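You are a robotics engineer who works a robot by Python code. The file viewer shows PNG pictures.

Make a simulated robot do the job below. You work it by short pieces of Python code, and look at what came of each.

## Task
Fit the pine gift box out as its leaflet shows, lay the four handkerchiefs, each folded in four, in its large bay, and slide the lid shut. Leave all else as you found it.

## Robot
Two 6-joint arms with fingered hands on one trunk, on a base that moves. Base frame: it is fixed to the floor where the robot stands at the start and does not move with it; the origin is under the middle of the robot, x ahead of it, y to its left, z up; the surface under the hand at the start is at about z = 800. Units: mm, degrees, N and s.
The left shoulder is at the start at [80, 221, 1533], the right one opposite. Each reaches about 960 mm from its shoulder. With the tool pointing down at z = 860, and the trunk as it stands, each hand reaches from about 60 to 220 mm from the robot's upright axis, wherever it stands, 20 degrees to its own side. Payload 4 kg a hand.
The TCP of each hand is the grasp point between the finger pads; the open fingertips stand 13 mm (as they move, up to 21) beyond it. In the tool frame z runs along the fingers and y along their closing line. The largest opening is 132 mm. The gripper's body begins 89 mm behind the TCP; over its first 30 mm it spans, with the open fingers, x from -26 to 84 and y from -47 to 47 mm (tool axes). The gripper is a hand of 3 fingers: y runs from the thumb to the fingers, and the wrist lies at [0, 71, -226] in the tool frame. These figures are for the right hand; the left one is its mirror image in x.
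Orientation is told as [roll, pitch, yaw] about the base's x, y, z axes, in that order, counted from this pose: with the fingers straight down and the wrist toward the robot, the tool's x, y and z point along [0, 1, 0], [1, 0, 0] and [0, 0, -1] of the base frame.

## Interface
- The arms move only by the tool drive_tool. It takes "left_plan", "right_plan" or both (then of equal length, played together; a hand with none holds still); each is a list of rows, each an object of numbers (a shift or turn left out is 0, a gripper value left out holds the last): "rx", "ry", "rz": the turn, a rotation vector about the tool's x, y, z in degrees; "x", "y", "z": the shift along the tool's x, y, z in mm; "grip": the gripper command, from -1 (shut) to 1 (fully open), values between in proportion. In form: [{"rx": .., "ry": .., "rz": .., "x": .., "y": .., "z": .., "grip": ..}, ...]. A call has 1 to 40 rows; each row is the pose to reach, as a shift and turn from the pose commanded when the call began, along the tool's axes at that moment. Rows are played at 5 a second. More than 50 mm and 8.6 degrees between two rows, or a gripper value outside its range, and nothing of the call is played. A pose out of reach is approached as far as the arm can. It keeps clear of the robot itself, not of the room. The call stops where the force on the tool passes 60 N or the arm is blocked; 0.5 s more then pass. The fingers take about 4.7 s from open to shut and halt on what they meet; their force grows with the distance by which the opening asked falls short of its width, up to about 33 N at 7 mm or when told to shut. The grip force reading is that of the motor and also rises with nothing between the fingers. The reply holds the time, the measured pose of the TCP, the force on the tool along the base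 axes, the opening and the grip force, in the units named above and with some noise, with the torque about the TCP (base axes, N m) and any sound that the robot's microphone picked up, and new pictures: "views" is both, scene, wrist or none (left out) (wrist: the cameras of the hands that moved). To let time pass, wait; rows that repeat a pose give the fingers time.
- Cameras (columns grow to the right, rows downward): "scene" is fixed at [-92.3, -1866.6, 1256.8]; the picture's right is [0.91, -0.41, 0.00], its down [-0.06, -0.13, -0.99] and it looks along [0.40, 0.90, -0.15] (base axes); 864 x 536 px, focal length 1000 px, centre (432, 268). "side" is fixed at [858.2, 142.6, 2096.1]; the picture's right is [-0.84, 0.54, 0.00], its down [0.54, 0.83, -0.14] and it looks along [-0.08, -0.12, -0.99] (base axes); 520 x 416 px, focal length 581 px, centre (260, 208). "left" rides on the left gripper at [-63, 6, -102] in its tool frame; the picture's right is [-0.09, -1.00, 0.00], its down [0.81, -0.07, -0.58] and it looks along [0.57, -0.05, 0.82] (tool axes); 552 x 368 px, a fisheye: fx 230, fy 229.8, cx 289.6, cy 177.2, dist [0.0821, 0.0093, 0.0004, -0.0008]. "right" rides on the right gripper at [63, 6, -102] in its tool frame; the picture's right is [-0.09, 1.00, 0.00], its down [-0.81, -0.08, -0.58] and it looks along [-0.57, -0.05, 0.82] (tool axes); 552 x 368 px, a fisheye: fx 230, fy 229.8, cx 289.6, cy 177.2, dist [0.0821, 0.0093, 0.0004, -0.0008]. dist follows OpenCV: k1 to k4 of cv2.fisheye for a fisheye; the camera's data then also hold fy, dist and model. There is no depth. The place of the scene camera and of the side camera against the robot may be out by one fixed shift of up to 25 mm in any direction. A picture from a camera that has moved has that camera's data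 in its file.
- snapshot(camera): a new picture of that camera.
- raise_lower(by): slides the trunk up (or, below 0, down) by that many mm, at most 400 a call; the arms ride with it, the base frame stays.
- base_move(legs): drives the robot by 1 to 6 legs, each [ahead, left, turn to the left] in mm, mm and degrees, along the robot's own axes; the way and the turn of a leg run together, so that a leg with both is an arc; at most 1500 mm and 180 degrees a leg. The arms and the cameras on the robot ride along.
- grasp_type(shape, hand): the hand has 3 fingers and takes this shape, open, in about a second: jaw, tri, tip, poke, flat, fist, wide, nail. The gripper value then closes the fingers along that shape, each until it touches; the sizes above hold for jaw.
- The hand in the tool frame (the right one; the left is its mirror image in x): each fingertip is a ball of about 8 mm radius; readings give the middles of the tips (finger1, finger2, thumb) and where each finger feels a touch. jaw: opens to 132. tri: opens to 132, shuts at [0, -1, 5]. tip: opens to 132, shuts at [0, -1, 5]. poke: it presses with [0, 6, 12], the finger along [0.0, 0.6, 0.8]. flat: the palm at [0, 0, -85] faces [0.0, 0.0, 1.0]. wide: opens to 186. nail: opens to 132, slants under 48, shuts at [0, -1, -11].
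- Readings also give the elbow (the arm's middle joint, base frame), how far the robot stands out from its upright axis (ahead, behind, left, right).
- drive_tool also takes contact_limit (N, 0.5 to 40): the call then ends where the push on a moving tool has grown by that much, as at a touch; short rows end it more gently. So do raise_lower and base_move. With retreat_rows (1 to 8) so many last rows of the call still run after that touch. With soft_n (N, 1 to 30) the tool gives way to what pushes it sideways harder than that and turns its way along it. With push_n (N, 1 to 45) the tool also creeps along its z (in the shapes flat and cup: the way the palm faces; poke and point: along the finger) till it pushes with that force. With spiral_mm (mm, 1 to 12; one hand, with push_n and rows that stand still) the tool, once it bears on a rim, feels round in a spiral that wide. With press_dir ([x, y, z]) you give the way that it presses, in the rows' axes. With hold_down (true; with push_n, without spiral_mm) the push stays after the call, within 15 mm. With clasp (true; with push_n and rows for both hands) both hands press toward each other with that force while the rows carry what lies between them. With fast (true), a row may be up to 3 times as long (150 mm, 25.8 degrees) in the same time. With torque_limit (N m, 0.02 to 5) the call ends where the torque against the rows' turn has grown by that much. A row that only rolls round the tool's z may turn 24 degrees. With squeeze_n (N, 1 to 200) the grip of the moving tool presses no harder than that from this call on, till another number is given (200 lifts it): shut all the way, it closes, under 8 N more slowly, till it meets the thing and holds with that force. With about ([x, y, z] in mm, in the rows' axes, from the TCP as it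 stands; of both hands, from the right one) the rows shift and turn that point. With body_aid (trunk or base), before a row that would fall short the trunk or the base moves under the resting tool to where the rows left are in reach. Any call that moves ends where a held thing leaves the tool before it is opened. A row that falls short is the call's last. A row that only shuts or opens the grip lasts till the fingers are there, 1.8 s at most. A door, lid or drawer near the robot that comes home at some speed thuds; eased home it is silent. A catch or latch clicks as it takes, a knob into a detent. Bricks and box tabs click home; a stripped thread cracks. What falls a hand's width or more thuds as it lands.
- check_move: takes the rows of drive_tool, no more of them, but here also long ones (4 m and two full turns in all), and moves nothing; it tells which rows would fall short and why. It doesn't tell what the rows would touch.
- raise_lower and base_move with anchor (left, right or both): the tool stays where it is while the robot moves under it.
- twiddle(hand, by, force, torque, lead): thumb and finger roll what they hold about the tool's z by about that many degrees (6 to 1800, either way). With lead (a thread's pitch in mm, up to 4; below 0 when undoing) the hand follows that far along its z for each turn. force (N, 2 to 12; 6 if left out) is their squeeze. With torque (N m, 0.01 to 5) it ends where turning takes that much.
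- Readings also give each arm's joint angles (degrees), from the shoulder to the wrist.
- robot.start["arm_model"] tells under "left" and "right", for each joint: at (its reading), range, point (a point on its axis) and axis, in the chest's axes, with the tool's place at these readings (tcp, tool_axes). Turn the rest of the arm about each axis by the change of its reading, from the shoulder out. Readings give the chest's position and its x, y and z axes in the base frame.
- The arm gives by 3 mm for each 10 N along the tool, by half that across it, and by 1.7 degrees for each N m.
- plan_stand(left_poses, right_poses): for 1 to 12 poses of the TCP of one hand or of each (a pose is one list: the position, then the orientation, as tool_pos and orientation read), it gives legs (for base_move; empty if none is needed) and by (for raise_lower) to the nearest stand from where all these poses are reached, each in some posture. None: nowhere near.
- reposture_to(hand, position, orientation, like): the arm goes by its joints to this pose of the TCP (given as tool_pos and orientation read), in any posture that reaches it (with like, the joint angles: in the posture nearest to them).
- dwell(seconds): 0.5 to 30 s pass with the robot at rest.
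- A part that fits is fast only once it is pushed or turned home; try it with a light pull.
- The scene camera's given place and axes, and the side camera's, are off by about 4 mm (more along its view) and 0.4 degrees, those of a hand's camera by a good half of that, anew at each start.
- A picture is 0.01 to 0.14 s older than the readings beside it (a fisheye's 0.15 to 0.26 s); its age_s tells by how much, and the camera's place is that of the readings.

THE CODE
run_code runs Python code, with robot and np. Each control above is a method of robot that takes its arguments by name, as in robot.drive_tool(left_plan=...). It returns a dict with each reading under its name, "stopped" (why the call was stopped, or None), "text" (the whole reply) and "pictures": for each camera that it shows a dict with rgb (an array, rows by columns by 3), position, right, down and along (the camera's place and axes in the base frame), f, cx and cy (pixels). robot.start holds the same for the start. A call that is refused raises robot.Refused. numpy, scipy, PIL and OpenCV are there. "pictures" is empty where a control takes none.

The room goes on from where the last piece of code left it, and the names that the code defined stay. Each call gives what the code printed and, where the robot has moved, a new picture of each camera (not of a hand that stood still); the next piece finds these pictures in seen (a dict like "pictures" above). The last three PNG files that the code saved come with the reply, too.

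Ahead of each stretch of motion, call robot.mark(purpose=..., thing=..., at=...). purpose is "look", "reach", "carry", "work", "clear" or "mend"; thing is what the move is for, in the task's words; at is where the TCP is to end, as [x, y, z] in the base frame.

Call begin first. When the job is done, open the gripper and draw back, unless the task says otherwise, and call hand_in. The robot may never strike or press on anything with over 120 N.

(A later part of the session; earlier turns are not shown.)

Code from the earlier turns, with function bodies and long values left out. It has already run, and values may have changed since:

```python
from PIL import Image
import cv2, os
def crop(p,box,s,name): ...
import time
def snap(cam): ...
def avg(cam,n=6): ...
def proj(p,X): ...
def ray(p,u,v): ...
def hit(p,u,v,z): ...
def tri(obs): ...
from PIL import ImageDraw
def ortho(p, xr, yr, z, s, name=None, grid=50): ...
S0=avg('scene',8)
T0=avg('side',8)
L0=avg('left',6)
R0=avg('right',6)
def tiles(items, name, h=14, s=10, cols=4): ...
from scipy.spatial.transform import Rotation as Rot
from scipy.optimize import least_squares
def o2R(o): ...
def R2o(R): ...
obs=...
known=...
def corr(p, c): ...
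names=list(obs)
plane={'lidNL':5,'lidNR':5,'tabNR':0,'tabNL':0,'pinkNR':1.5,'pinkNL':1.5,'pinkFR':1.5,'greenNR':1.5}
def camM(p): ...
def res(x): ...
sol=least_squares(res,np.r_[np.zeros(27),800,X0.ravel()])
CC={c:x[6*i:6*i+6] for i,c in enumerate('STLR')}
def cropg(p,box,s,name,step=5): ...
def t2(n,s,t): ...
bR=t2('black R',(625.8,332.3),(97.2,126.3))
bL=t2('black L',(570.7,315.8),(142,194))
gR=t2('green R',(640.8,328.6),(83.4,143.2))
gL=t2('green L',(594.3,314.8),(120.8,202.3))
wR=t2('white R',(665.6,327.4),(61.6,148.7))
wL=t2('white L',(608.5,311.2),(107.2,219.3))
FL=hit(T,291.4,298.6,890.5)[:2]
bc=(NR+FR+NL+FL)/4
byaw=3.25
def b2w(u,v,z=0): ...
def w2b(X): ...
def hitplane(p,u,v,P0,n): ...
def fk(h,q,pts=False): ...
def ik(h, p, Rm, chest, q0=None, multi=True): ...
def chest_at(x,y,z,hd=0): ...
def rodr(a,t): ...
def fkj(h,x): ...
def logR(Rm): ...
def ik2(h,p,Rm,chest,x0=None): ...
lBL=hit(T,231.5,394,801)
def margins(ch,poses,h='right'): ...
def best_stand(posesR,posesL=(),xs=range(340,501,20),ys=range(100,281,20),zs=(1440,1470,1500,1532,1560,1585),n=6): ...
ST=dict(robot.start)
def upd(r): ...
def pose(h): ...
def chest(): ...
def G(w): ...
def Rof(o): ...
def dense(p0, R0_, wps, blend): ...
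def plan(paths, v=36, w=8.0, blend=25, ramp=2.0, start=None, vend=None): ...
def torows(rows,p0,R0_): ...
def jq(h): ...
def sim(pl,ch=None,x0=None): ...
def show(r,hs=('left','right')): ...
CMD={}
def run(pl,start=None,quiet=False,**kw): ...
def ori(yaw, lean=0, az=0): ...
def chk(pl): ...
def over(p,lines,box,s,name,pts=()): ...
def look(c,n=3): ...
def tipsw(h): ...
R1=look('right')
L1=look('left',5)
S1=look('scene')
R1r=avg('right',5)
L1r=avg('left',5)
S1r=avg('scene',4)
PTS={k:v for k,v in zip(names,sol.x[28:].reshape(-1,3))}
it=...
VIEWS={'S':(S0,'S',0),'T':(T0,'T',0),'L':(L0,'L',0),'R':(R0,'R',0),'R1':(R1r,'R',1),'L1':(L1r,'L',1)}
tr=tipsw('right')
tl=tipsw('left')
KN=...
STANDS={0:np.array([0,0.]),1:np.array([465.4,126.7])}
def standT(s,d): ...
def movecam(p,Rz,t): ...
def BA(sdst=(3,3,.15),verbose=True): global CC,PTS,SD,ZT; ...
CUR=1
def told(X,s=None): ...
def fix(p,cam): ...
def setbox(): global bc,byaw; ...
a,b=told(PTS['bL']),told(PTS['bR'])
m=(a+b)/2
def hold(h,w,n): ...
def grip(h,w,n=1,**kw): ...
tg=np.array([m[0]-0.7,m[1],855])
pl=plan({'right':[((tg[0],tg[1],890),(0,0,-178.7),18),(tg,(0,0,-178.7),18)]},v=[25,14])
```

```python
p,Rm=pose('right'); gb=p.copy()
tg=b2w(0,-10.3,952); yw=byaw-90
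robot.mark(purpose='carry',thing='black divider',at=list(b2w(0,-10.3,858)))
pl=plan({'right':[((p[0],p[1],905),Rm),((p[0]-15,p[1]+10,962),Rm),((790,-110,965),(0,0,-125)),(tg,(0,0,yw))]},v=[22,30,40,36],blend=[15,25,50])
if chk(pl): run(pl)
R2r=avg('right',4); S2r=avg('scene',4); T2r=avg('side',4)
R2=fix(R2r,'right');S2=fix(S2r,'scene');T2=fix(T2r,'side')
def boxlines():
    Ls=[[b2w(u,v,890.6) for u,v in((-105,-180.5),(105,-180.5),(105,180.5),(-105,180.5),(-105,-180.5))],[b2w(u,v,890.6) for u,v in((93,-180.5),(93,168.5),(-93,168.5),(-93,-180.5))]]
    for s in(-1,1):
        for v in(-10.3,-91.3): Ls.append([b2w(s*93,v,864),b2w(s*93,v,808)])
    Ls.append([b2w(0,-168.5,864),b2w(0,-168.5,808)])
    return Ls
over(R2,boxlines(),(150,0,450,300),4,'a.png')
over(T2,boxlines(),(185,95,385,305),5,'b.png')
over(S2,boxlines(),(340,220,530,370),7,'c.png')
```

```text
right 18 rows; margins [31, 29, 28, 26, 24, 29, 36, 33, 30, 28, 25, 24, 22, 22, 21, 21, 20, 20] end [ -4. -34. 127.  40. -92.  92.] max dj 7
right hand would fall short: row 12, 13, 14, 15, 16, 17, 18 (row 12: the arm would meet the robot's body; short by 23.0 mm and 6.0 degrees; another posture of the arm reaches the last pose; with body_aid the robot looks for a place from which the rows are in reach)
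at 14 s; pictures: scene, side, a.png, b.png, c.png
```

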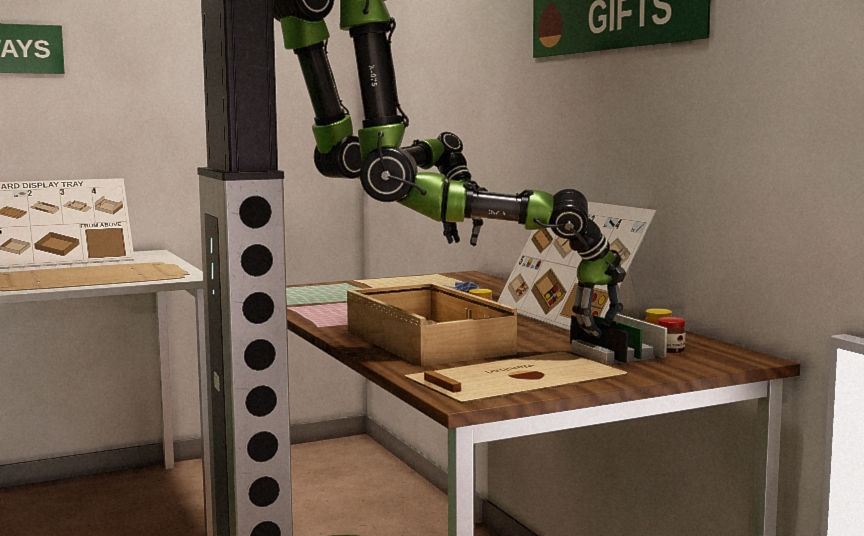

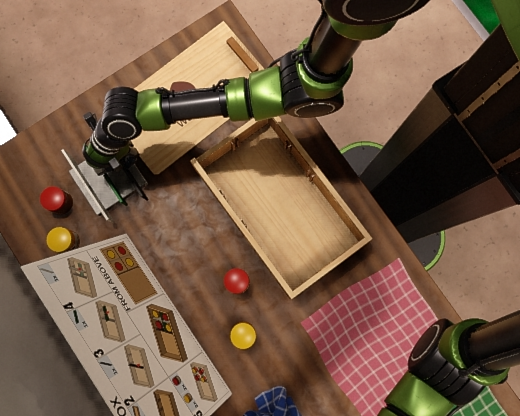

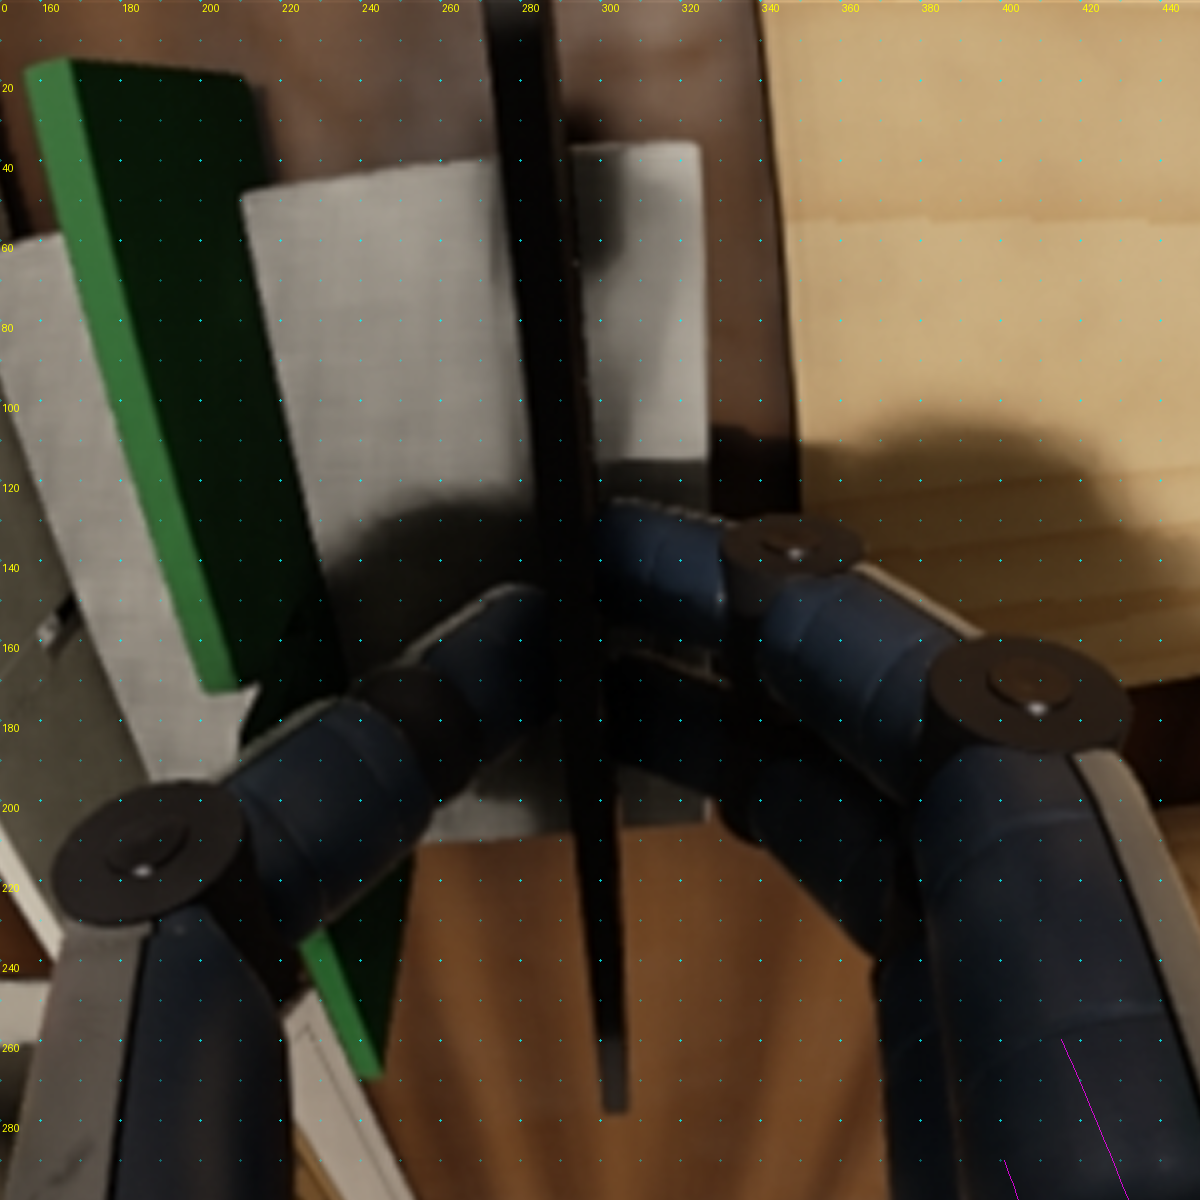

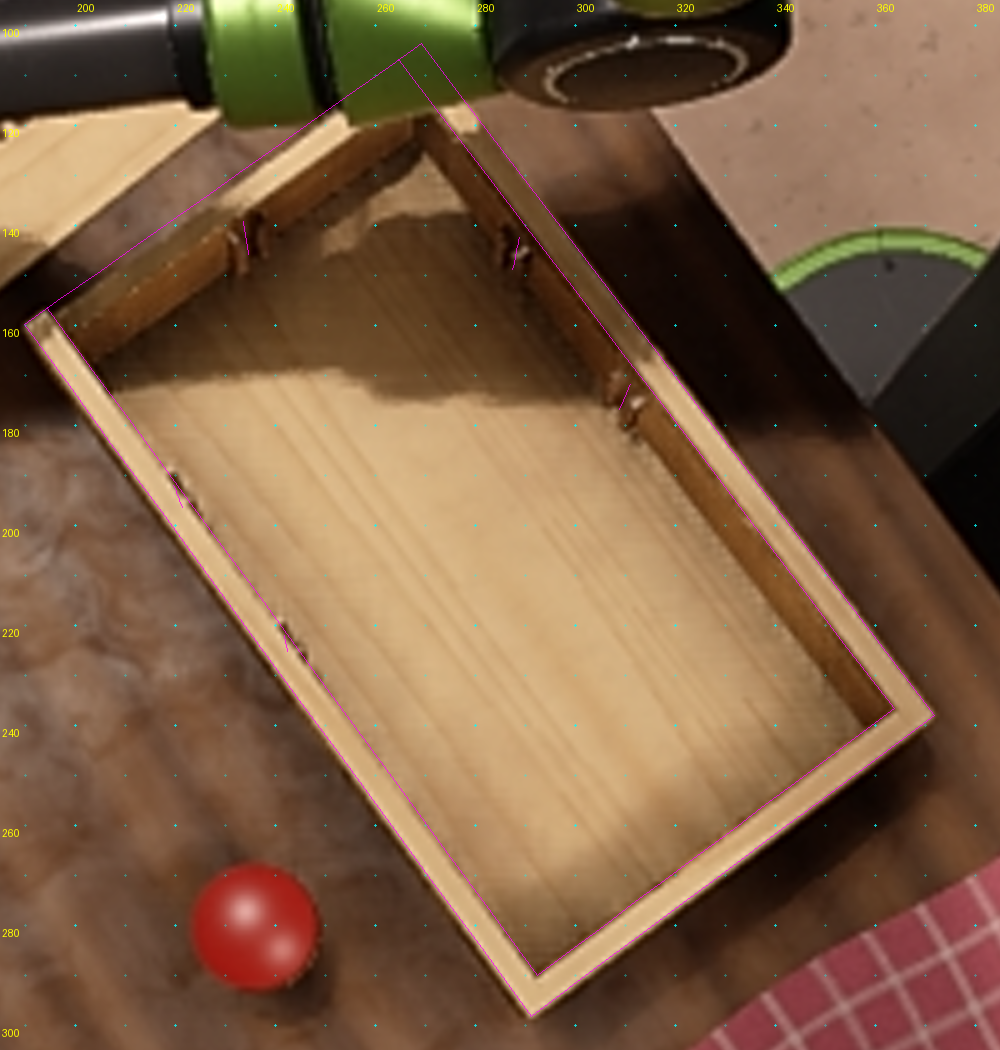

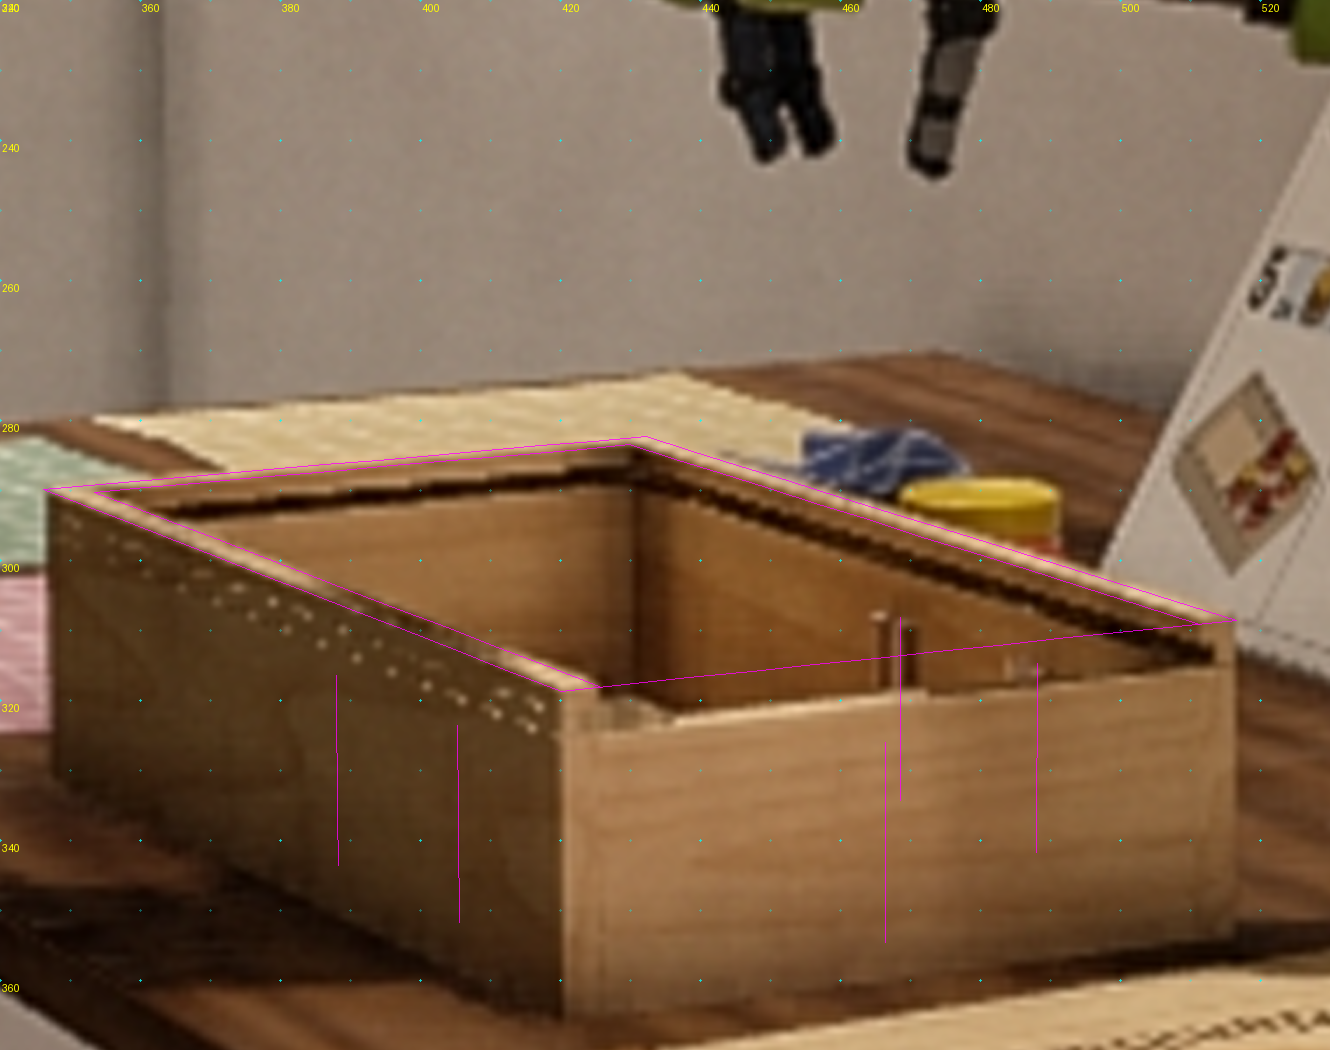

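```python
def probe(h,p,Rm,via=()):
    rows=[(np.asarray(a,float),Rof(b),None) for a,b in via]+[(np.asarray(p,float),Rof(Rm),None)]
    t=robot.check_move(**{h+'_plan':torows(rows,*pose(h))})['text']
    return ' '.join(l for l in t.split('\n') if 'fingertips' not in l)
cp,Rc=chest()
t0=time.time()
for j1 in(-20,-10,0,10,20,35,50,65):
    s=''
    for j2 in(-5,-10,-15,-20,-25,-30,-35,-40):
        x=np.array([j1,j2,100-j2*0.7,38,-85,100]); e,B,J,P=fkj('right',x)
        t=probe('right',cp+Rc@e,Rc@B)
        s+=' %d:%s'%(j2,'ok' if 'every row' in t else ('BODY' if 'body;' in t else 'x'))
    print(j1,s)
print(time.time()-t0)
```

```text
-20  -5:ok -10:ok -15:ok -20:ok -25:ok -30:ok -35:BODY -40:BODY
-10  -5:ok -10:ok -15:ok -20:ok -25:ok -30:ok -35:BODY -40:BODY
0  -5:ok -10:ok -15:ok -20:ok -25:ok -30:ok -35:BODY -40:BODY
10  -5:ok -10:ok -15:ok -20:ok -25:ok -30:BODY -35:BODY -40:BODY
20  -5:ok -10:ok -15:ok -20:ok -25:BODY -30:BODY -35:BODY -40:BODY
35  -5:ok -10:ok -15:ok -20:ok -25:BODY -30:BODY -35:BODY -40:BODY
50  -5:ok -10:ok -15:ok -20:ok -25:BODY -30:BODY -35:BODY -40:BODY
65  -5:ok -10:ok -15:ok -20:ok -25:ok -30:BODY -35:BODY -40:BODY
12.643201112747192
at 14 s; pictures: scene, side
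```

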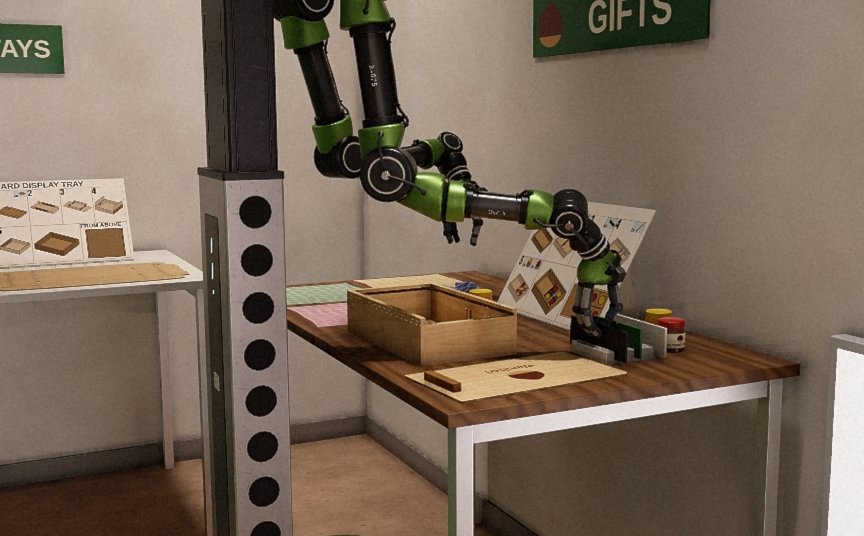

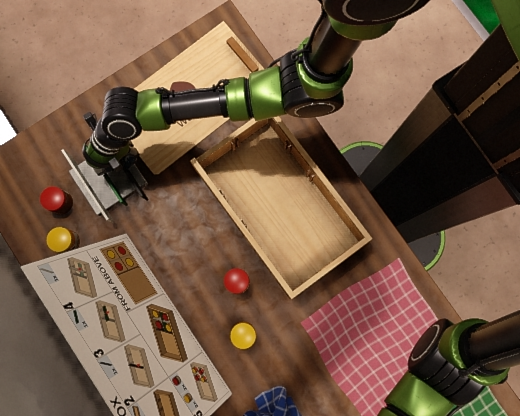

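```python
_ik2=ik2
def ik2(h,p,Rm,chest,x0=None):
    x,m=_ik2(h,p,Rm,chest,x0)
    if m>-99: m=min(m-2,x[1]-np.interp(x[0],[-30,0,10,20,50,65],[-32,-31,-27,-23,-23,-26]))
    return x,m
yw=byaw-90; yg=byaw-180
PD=[('grn over',b2w(0,-65,952),[0,0,yg]),('grn in',b2w(0,-65,858),[0,0,yg]),('wht g',[1037,-225,855],[0,0,-179]),('wht over',b2w(30,-91,952),[0,0,yw]),('wht in',b2w(30,-91,858),[0,0,yw]),
('blk over',b2w(0,-10,952),[0,0,yw]),('blk in',b2w(0,-10,858),[0,0,yw]),('blk g',[945,-263,855],[0,0,-178.5]),('grn g',[992,-236,855],[0,0,-179.3])]
print(best_stand(PD,xs=range(280,441,20),ys=range(100,301,20),zs=(1410,1440,1470,1500,1532,1560,1585)))
```

```text
[(np.float64(3.4), 360, 100, 1560), (np.float64(3.1), 360, 100, 1532), (np.float64(2.7), 360, 100, 1500), (np.float64(1.8), 340, 100, 1532), (np.float64(1.0), 380, 100, 1585), (np.float64(1.0), 340, 100, 1500)]
at 14 s; pictures: none, as the robot has not moved
```

```python
from scipy.optimize import minimize
def mm(ch,PP,h='right'): return [ik2(h,p,Rof(o),ch)[1] for _,p,o in PP]
def PDf(lg):
    return [('grn over',b2w(0,-118,952),ori(yg,lg,90+byaw)),('grn in',b2w(0,-118,858),ori(yg,lg,90+byaw)),('wht g',[1037,-225,855],[0,0,-179]),('wht over',b2w(-35,-91,952),[0,0,yw]),('wht in',b2w(-35,-91,858),[0,0,yw]),
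('blk over',b2w(0,-10,952),[0,0,yw]),('blk in',b2w(0,-10,858),[0,0,yw]),('blk g',[945,-263,855],[0,0,-178.5]),('grn g',[992,-288,855],ori(-179.3,lg,90))]
res_=[]
for hd in(0,-15,-30):
  for lg in(-15,0,15):
    PP=PDf(lg); best=None
    for x0 in([360,100,1530],[380,130,1500]):
        r=minimize(lambda x:-min(mm(chest_at(x[0],x[1],min(x[2],1585),hd),PP)),x0,method='Nelder-Mead',options=dict(maxfev=90,initial_simplex=np.array(x0)+np.r_[np.zeros((1,3)),np.eye(3)*30]))
        if best is None or r.fun<best.fun: best=r
    print(hd,lg,best.x.round(0),np.round(mm(chest_at(*best.x[:2],min(best.x[2],1585),hd),PP)))
```

```text
0 -15 [ 354.   98. 1553.] [ 5.  8. 18.  6.  8. 15. 17. 21.  5.]
0 0 [ 334.  129. 1528.] [ 3.  5.  8.  3.  9. 14. 18. 24. 28.]
0 15 [ 318.  101. 1510.] [ 5.  6. 14.  5. 12. 15. 21. 17. 20.]
-15 -15 [ 417.  102. 1521.] [ 5.  7.  9.  8. 11. 15. 16. 17.  5.]
-15 0 [ 407.  143. 1542.] [ 5.  7.  8.  5. 13. 16. 17. 26. 31.]
-15 15 [ 393.  112. 1534.] [ 8. 10. 10.  8. 15. 18. 20. 19. 10.]
-30 -15 [ 360.  100. 1530.] [ -4.   3. -99.   9.  21.  18.  30. -99. -99.]
-30 0 [ 360.  100. 1530.] [ -7.  -7. -99.   9.  21.  18.  30. -99. -99.]
-30 15 [ 360.  100. 1530.] [  1.   9. -99.   9.  21.  18.  30. -99. -99.]
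at 14 s; pictures: none, as the robot has not moved
```

```python
for hd in(-15,-20,-25):
  for lg in(0,10):
    PP=PDf(lg); x0=[400-2*(hd+15)*2,125]
    r=minimize(lambda x:-min(mm(chest_at(x[0],x[1],1532,hd),PP)),x0,method='Nelder-Mead',options=dict(maxfev=70,initial_simplex=np.array(x0)+np.r_[np.zeros((1,2)),np.eye(2)*20]))
    print(hd,lg,r.x.round(0),np.round(mm(chest_at(*r.x[:2],1532,hd),PP)))
```

```text
-15 0 [411. 140.] [ 4.  6. 19.  4. 12. 15. 16. 24. 27.]
-15 10 [398. 120.] [ 7.  9. 18.  7. 14. 17. 19. 20. 28.]
-20 0 [433. 140.] [ 4.  6. 19.  4. 13. 15. 16. 24. 27.]
-20 10 [420. 121.] [ 7.  9. 17.  7. 14. 17. 19. 20. 29.]
-25 0 [454. 139.] [ 4.  6. 19.  4. 13. 15. 16. 24. 27.]
-25 10 [441. 119.] [ 7.  9. 17.  7. 14. 17. 19. 20. 29.]
at 14 s; pictures: none, as the robot has not moved
```

```python
def basepose(): return np.array(ST['robot x, y, heading'],float)
def Rz(a): return Rot.from_euler('z',a,degrees=True).as_matrix()
def pre(p,o,B):
    # pose now that becomes (p,o) once the base stands at B
    b=basepose(); D=Rz(b[2]-B[2]); return D@(np.asarray(p,float)-np.r_[B[:2],0])+np.r_[b[:2],0], D@Rof(o)
def leg(B):
    b=basepose(); d=Rz(-b[2])@np.r_[B[0]-b[0],B[1]-b[1],0]; return [float(d[0]),float(d[1]),float(B[2]-b[2])]
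B=np.array([400,122,-15.])
pe,Re=pre(b2w(0,-10.3,952),(0,0,yw),B); print(pe,R2o(Re),leg(B))
p,Rm=pose('right')
pl=plan({'right':[((p[0],p[1],905),Rm),((p[0]-10,p[1]+10,960),Rm),((845,-90,962),(0,0,-122)),(pe,Re)]},v=[22,30,40,40],blend=[15,25,60])
if chk(pl):
    run(pl)
    r=upd(robot.base_move(legs=[leg(B)])); show(r); print(basepose())
```

```text
[792.37  81.45 952.  ] [  0.     0.   -71.46] [-64.4152608028356, -8.687587450073092, -15.1]
right 20 rows; margins [23, 22, 22, 21, 20, 18, 15, 13, 11, 10, 9, 9, 10, 11, 13, 14, 15, 16, 17, 18] end [-21. -14. 113.  40. -95.  98.] max dj 6
every row is in reach
t 18.3 stopped: None
  right [794.0, 82.6, 952.6] [0.2, 0.0, -71.8] F [0.1, -1.0, 0.0] T [0.16, 0.0, 0.0] w 0.3 gf 21.7
   | right_touch: [[12.6, 2.2, 5.0], [-11.9, 1.5, 5.6], [-0.4, -3.3, 4.3]]
   | right joints allow a turn about the tool's z of: [60.0, -30.0]
t 20.1 stopped: None
  left [991.1, 290.0, 952.3] [-0.1, 0.1, 89.8] F [0.4, 0.1, -0.3] T [-0.02, 0.07, -0.01] w 59.2 gf 0.1
  right [705.4, -3.0, 953.3] [0.5, 0.2, -87.1] F [0.2, -0.2, -0.5] T [0.04, 0.03, 0.0] w 0.3 gf 22.3
   | right_touch: [[11.9, 1.6, 4.3], [-11.4, 1.9, 5.1], [-0.8, -3.5, 4.2]]
[403.1 126.2 -15. ]
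at 20 s; pictures: scene, right, left, side
```

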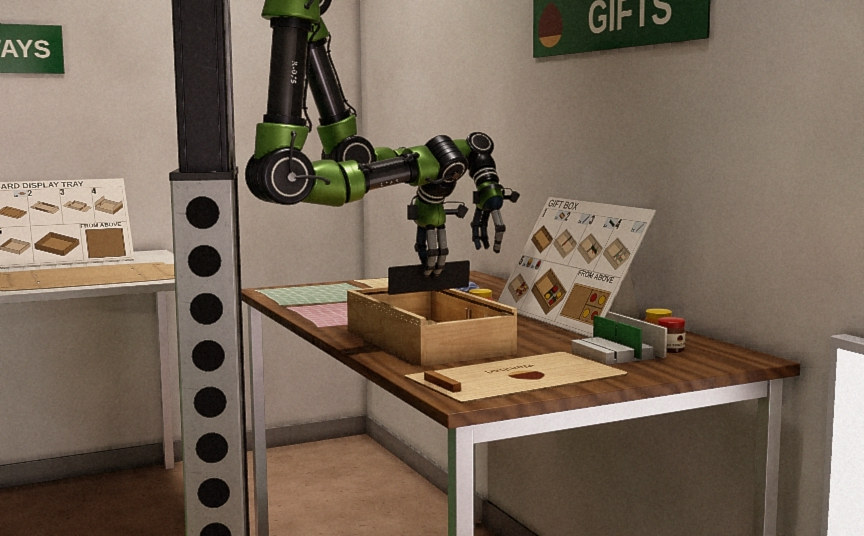

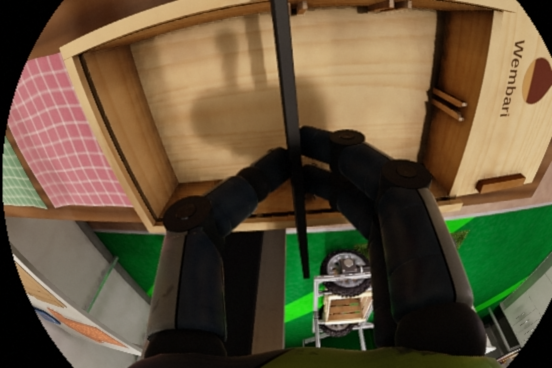

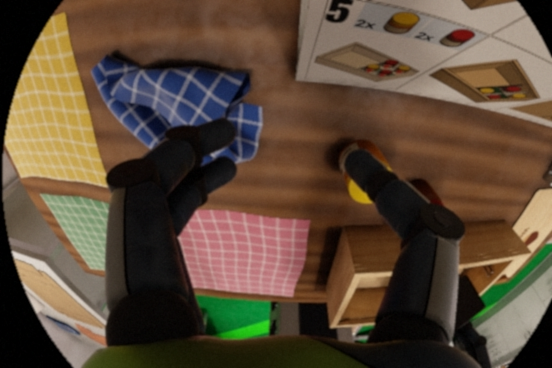

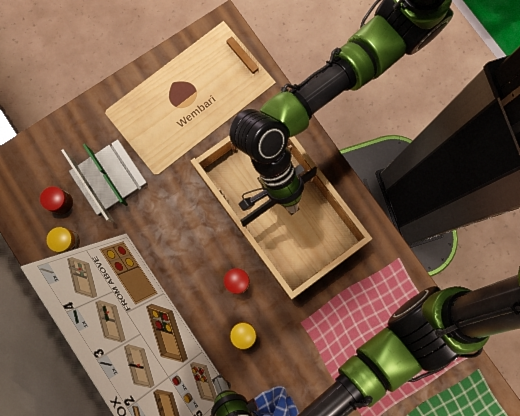

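```python
R3r=avg('right',5); S3r=avg('scene',5); T3r=avg('side',5); L3r=avg('left',4)
STANDS[2]=basepose()[:2]; SD=np.r_[SD,SD[-1:]]; CUR=2
R3=fix(R3r,'right');S3=fix(S3r,'scene');T3=fix(T3r,'side');L3=fix(L3r,'left')
it=[(k,R3r,*proj(R3,told(PTS[k]))) for k in('boxFL','boxNL','boxNR','idot','ibase','lidNL','lidNR')]
it+=[(k,L3r,*proj(L3,told(PTS[k]))) for k in('pinkNR','pinkFR','boxNL','boxFL','boxFR')]
it+=[('r%d S'%i,S3r,*proj(S3,X)) for i,X in enumerate(tipsw('right'))]+[('l%d S'%i,S3r,*proj(S3,X)) for i,X in enumerate(tipsw('left'))]
tiles(it,'a.png',cols=5)
over(R3,boxlines(),(250,0,490,140),6,'b.png')
cropg(S3,(375,245,485,330),12,'c.png')
```

```text
at 20 s; pictures: a.png, b.png, c.png
```

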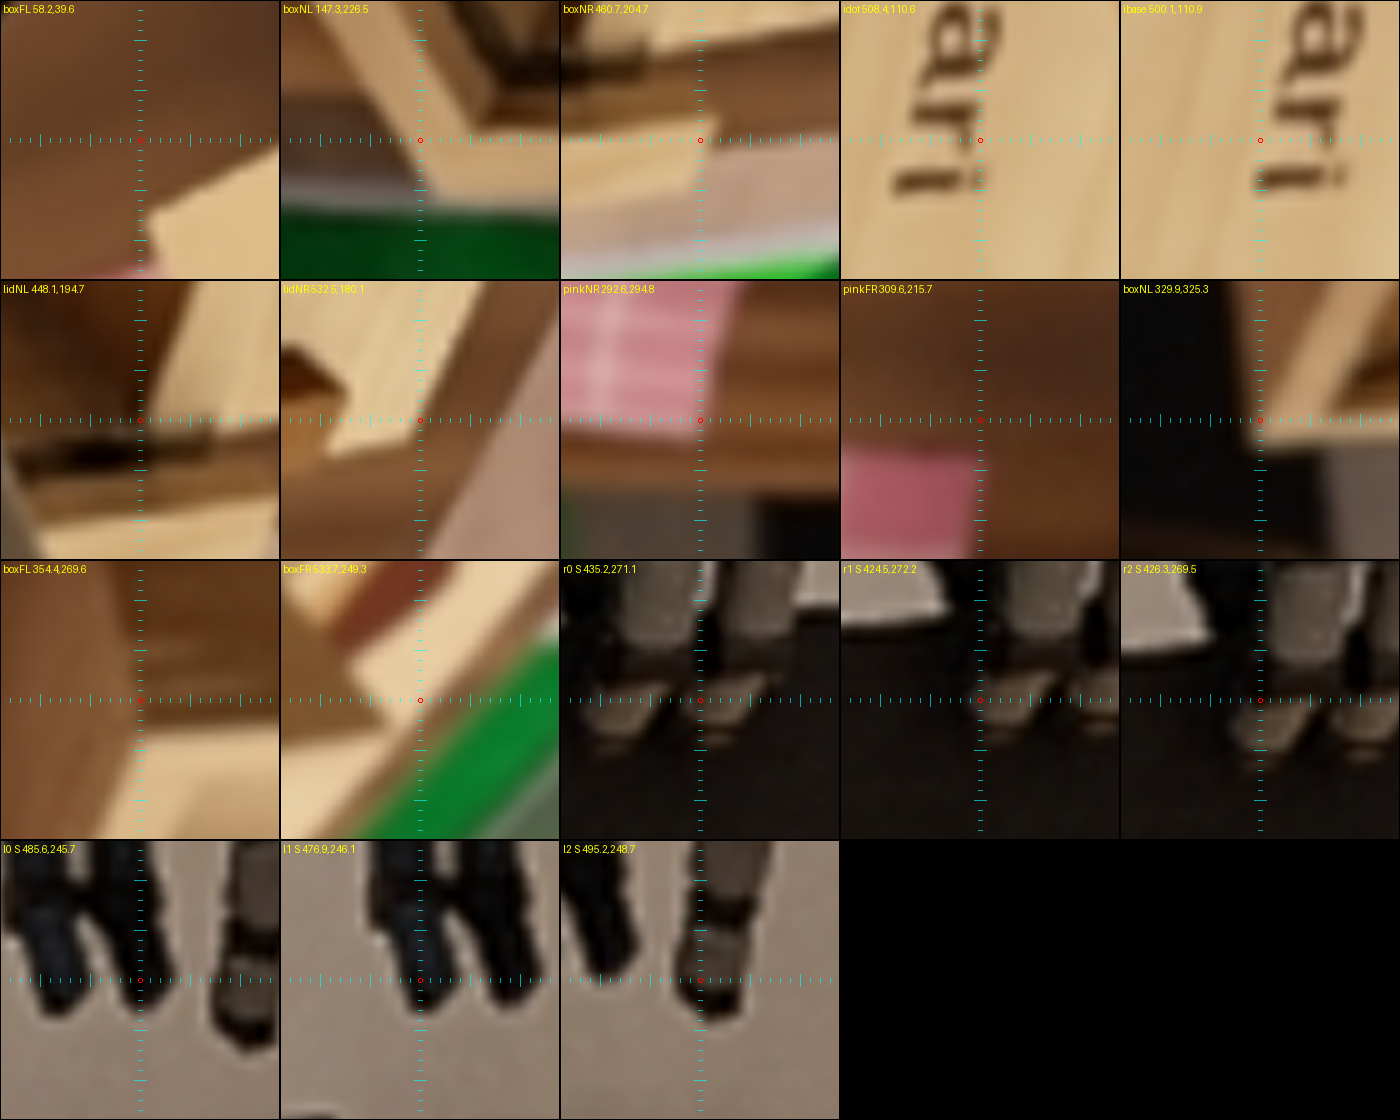

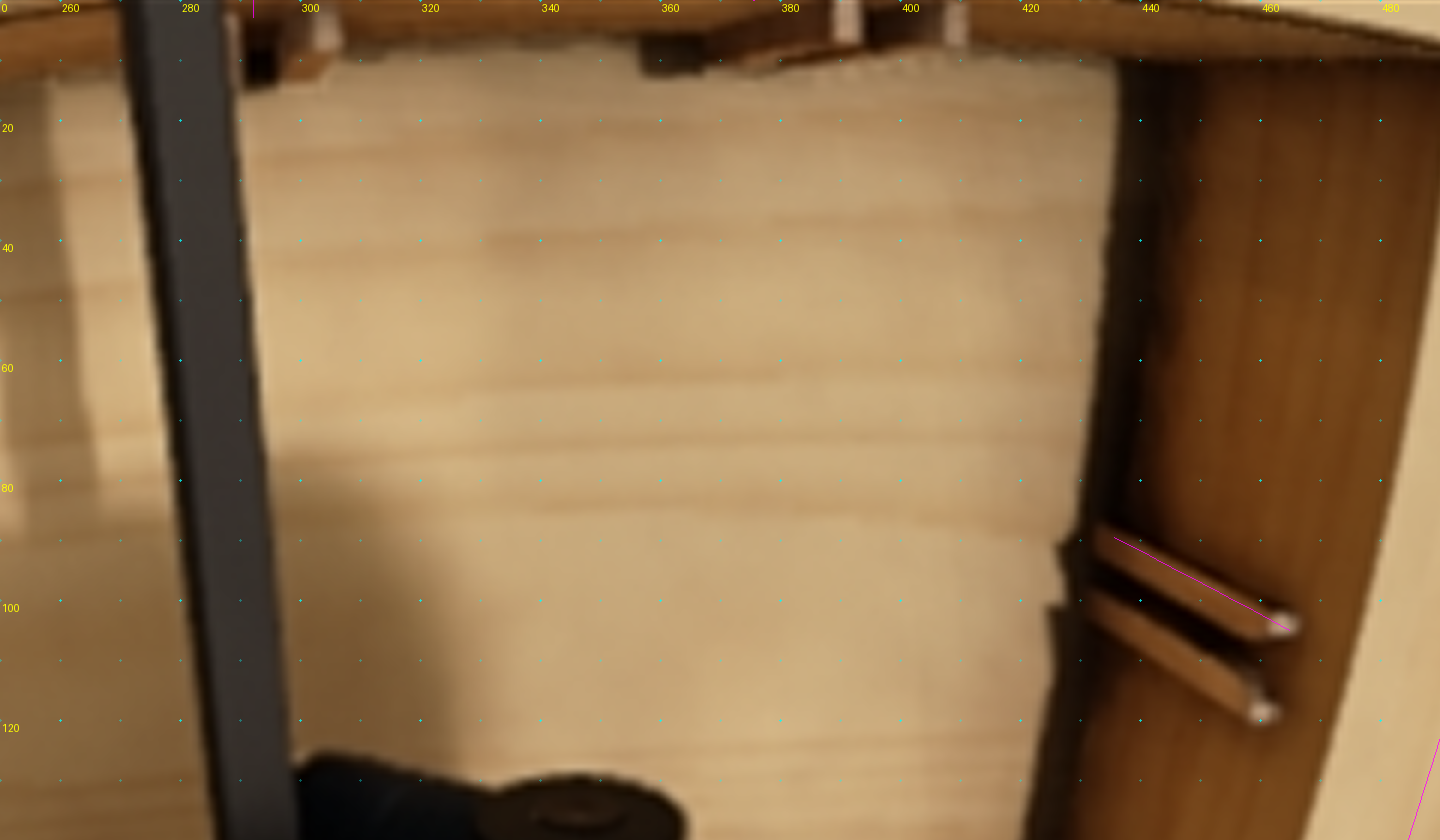

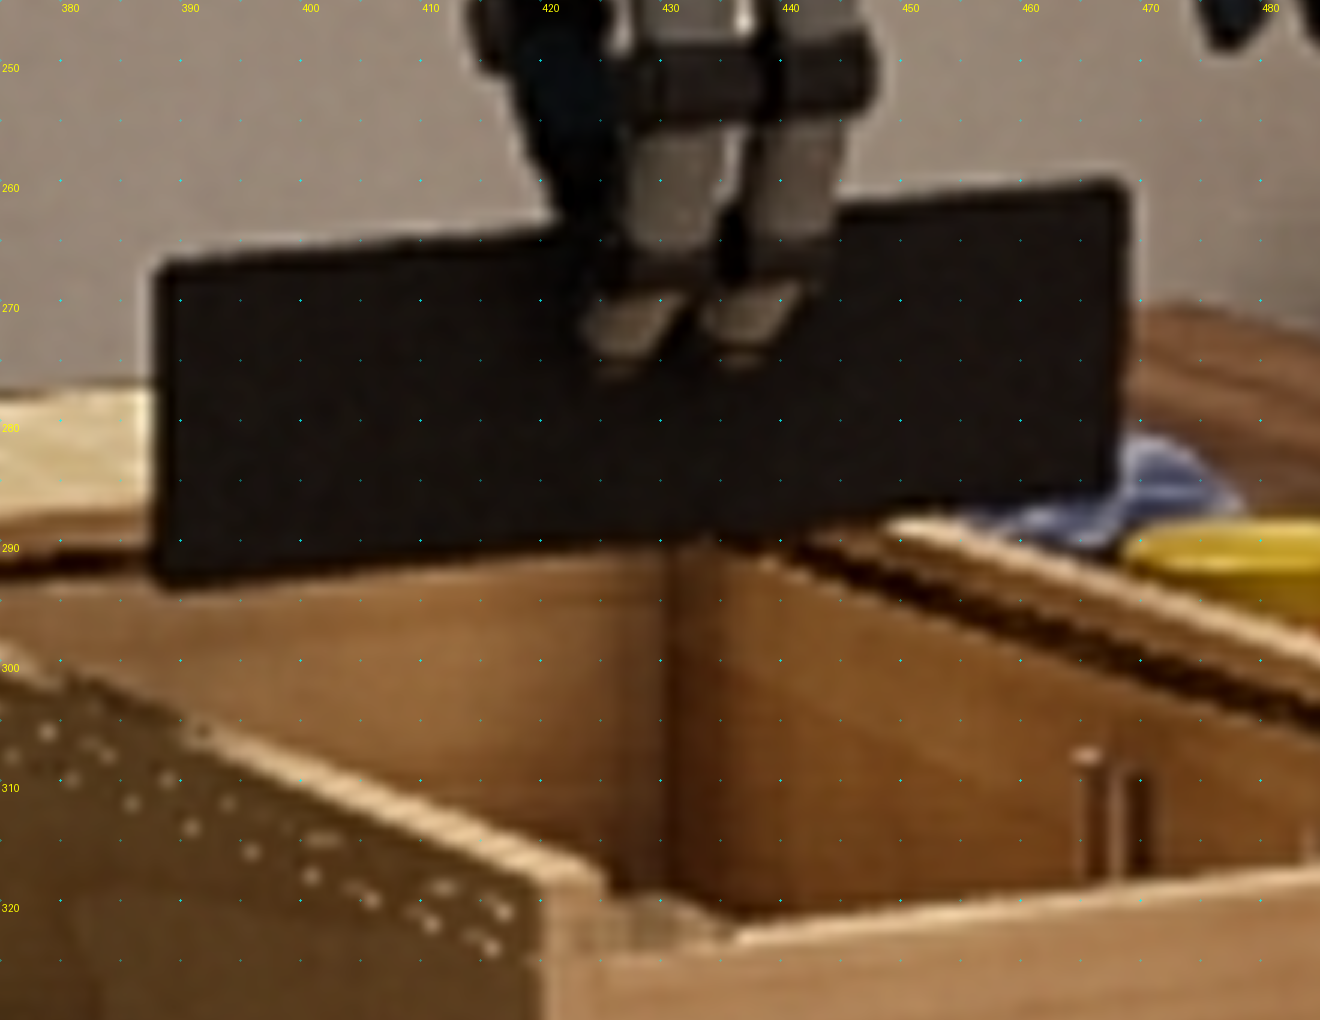

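```python
VIEWS.update(R3=(R3r,'R',2),L3=(L3r,'L',2))
obs['boxFL'].update(R3=(58.9,47.2),L3=(353.8,272.8)); obs['boxNL'].update(R3=(149.2,232.8),L3=(329,328.6)); obs['boxNR']['R3']=(459.6,209.8); obs['boxFR']['L3']=(531,252.2)
obs['idot']['R3']=(508,114.2); obs['ibase']['R3']=(499.6,115.1); obs['lidNR']['R3']=(531.6,182.1); obs['pinkNR']['L3']=(293.3,296.9); obs['pinkFR']['L3']=(310.8,219.4)
obs.update(ribGF={'R3':(463.5,104),'T':(231.8,142.3)},ribGN={'R3':(460.5,118.6),'T':(236.8,138.7)},ribBFr={'R3':(304.5,5),'S':(469,309)})
tr=tipsw('right'); tl=tipsw('left')
KN+=[('S',tl[0],(486.1,245.6),2),('S',tl[1],(477.5,246.1),2),('S',tl[2],(496.4,249.5),2)]
BA(sdst=(6,6,.3),verbose=False); setbox()
R3=fix(R3r,'right');S3=fix(S3r,'scene');T3=fix(T3r,'side');L3=fix(L3r,'left')
for k in('ribGF','ribGN','ribBFr'): print(k,w2b(told(PTS[k])))
for uv in((391.2,4),(409.3,4.5),(304.5,5),(288,5)): print(w2b(hit(R3,*uv,864)))
p,Rm=pose('right'); print('TCP in box',w2b(p))
n=Rm[:,1]
for uv in((387.7,266.3),(387.5,294.3),(469.2,259.5),(468.2,286)): X=hitplane(S3,*uv,p+n*(-3.3+6),n); print('S corner',w2b(X),Rm.T@(X-p))
# top edge in the hand camera (tool z=-11.5)
for uv in((280,2),(284,60),(291.5,135),(302,230),(305,278)):
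    X=hitplane(R3,*uv,p+Rm[:,2]*-11.5,Rm[:,2]); print('top edge',Rm.T@(X-p),w2b(X))
print(Rm.T@(R3['position']-p))
cropg(R3,(250,130,350,290),7,'a.png')
over(T3,boxlines(),(225,150,335,245),10,'b.png')
```

```text
cost 35.2233759182487 296 zt 799.7270046701694
{'S': array([-14.53,  -0.54,  -4.8 ,  -0.14,  -0.23,   0.31]), 'T': array([12.47, -8.29, -1.41,  0.17, -0.01,  0.01]), 'L': array([-0.21,  1.9 ,  0.33,  0.18,  0.01, -0.11]), 'R': array([-2.85, -0.61,  0.97, -0.19,  0.05, -0.01])}
stands [[ 0.    0.    0.  ]
 [-3.15 -1.16 -0.12]
 [ 2.47 -0.07  0.02]]
[('boxNRS', np.float64(-1.6))]
box [696.9   -1.89] 3.320656432739427 3.5817800555128705 3.233615225148279 210.32861348526336 361.53636333137683
ribGF [   7.4  -166.06  863.69]
ribGN [  -6.85 -165.41  865.13]
ribBFr [ 90.57 -18.01 864.15]
[ 90.26 -84.07 864.  ]
[ 90.69 -99.23 864.  ]
[ 90.55 -17.73 864.  ]
[ 91.64  -5.67 864.  ]
TCP in box [  8.42  -1.6  953.3 ]
S corner [-88.72  -3.62 965.49] [-97.01   2.7  -13.04]
S corner [-89.84  -3.42 908.49] [-98.63   2.7   43.94]
S corner [ 97.9  -5.  966.5] [ 89.62   2.7  -12.43]
S corner [ 95.6   -4.79 910.5 ] [86.82  2.7  43.55]
top edge [ 73.57   0.92 -11.5 ] [ 81.88  -3.09 965.44]
top edge [ 52.87   0.24 -11.5 ] [ 61.18  -2.27 965.26]
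top edge [ 21.74   0.27 -11.5 ] [ 30.06  -2.07 964.99]
top edge [-38.36   1.18 -11.5 ] [-30.05  -2.53 964.46]
top edge [-93.45   0.45 -11.5 ] [-85.13  -1.4  963.98]
[  63.25    3.35 -101.23]
at 20 s; pictures: a.png, b.png
```

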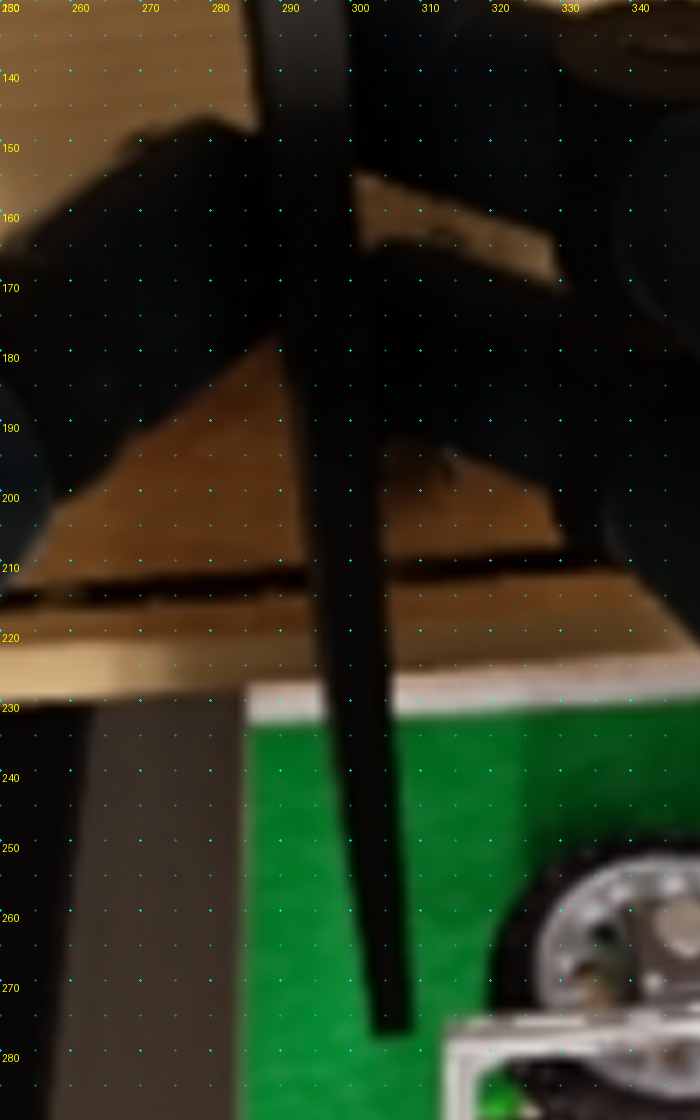

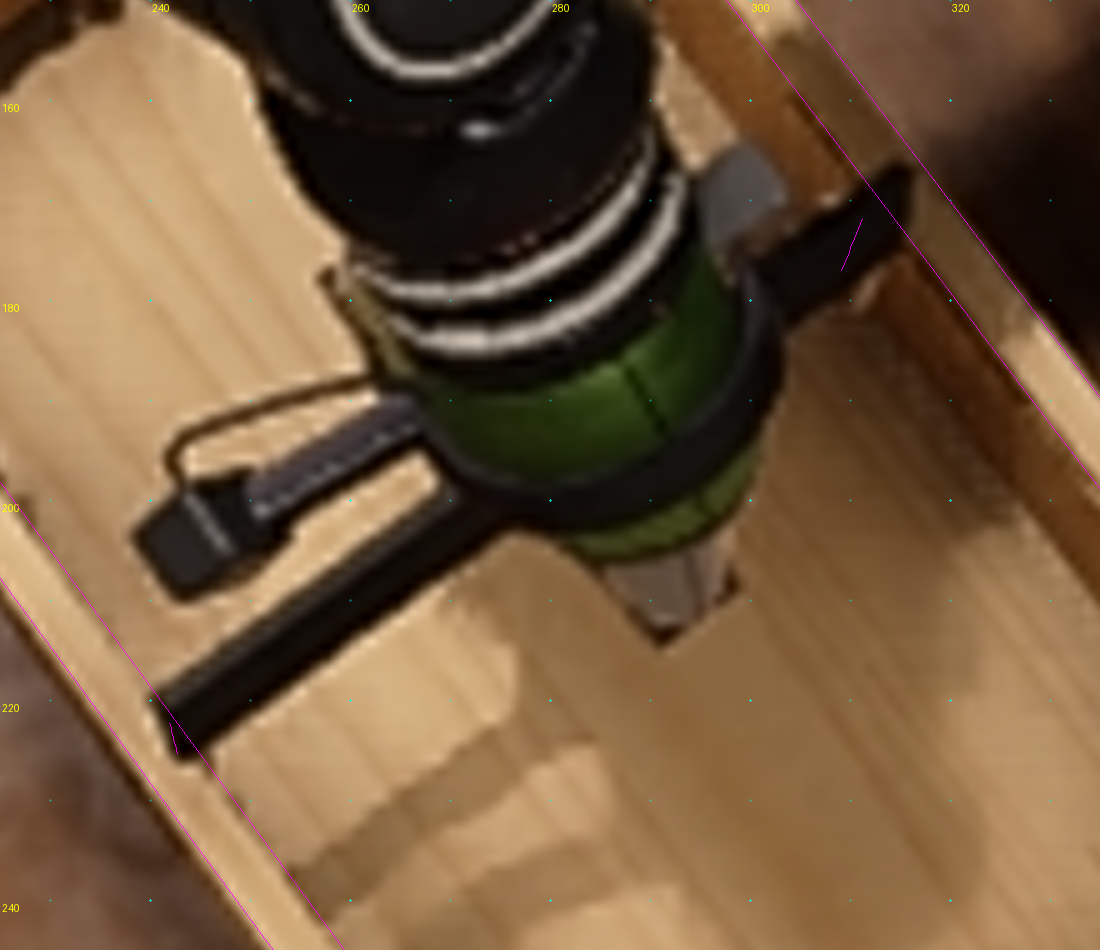

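```python
for s_,t_ in(((388.5,266.3),(315.3,166.8)),((469.0,259.7),(240.3,220))):
    X,e=tri([(S3,*s_),(T3,*t_)]); print(w2b(X),e, w2b(hit(T3,*t_,965.5)))
print('bottom far',w2b(hit(T3,243.3,226,909.5)))
def bortho(p,ur,vr,z,s,name=None,step=10):
    us=np.arange(ur[1],ur[0],-1/s)-.5/s; vs=np.arange(vr[1],vr[0],-1/s)-.5/s
    V,U=np.meshgrid(vs,us); a=np.radians(byaw)
    X=np.stack([bc[0]+U*np.cos(a)-V*np.sin(a),bc[1]+U*np.sin(a)+V*np.cos(a),np.full_like(U,z)],-1)
    uv=proj(p,X).astype(np.float32); im=Image.fromarray(cv2.remap(p['rgb'],uv[...,0],uv[...,1],cv2.INTER_CUBIC)); d=ImageDraw.Draw(im,'RGBA')
    for u in np.arange(np.ceil(ur[0]/step)*step,ur[1],step):
        d.text((2,(ur[1]-u)*s),str(int(u)),fill=(255,255,0,255))
        for v in np.arange(np.ceil(vr[0]/step)*step,vr[1],step):
            x,y=(vr[1]-v)*s,(ur[1]-u)*s; d.ellipse([x-1,y-1,x+1,y+1],fill=(0,255,255,200))
    for v in np.arange(np.ceil(vr[0]/(2*step))*2*step,vr[1],2*step): d.text(((vr[1]-v)*s,2),str(int(v)),fill=(255,255,0,255))
    if name: im.save(name)
    return im
bortho(R3,(-120,120),(-195,195),890.6,3.6,'a.png')
bortho(fix(T0,'side'),(-120,120),(-195,195),890.6,3.6,'b.png')
```

```text
[-85.86  -1.8  965.01] [array([0.1, 0. ]), array([ 0.1, -0. ])] [-85.54  -1.84 965.5 ]
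[ 97.93  -3.91 965.94] [array([-0.,  0.]), array([-0.,  0.])] [ 97.82  -3.91 965.5 ]
bottom far [ 97.48   2.92 909.5 ]
at 20 s; pictures: a.png, b.png
```

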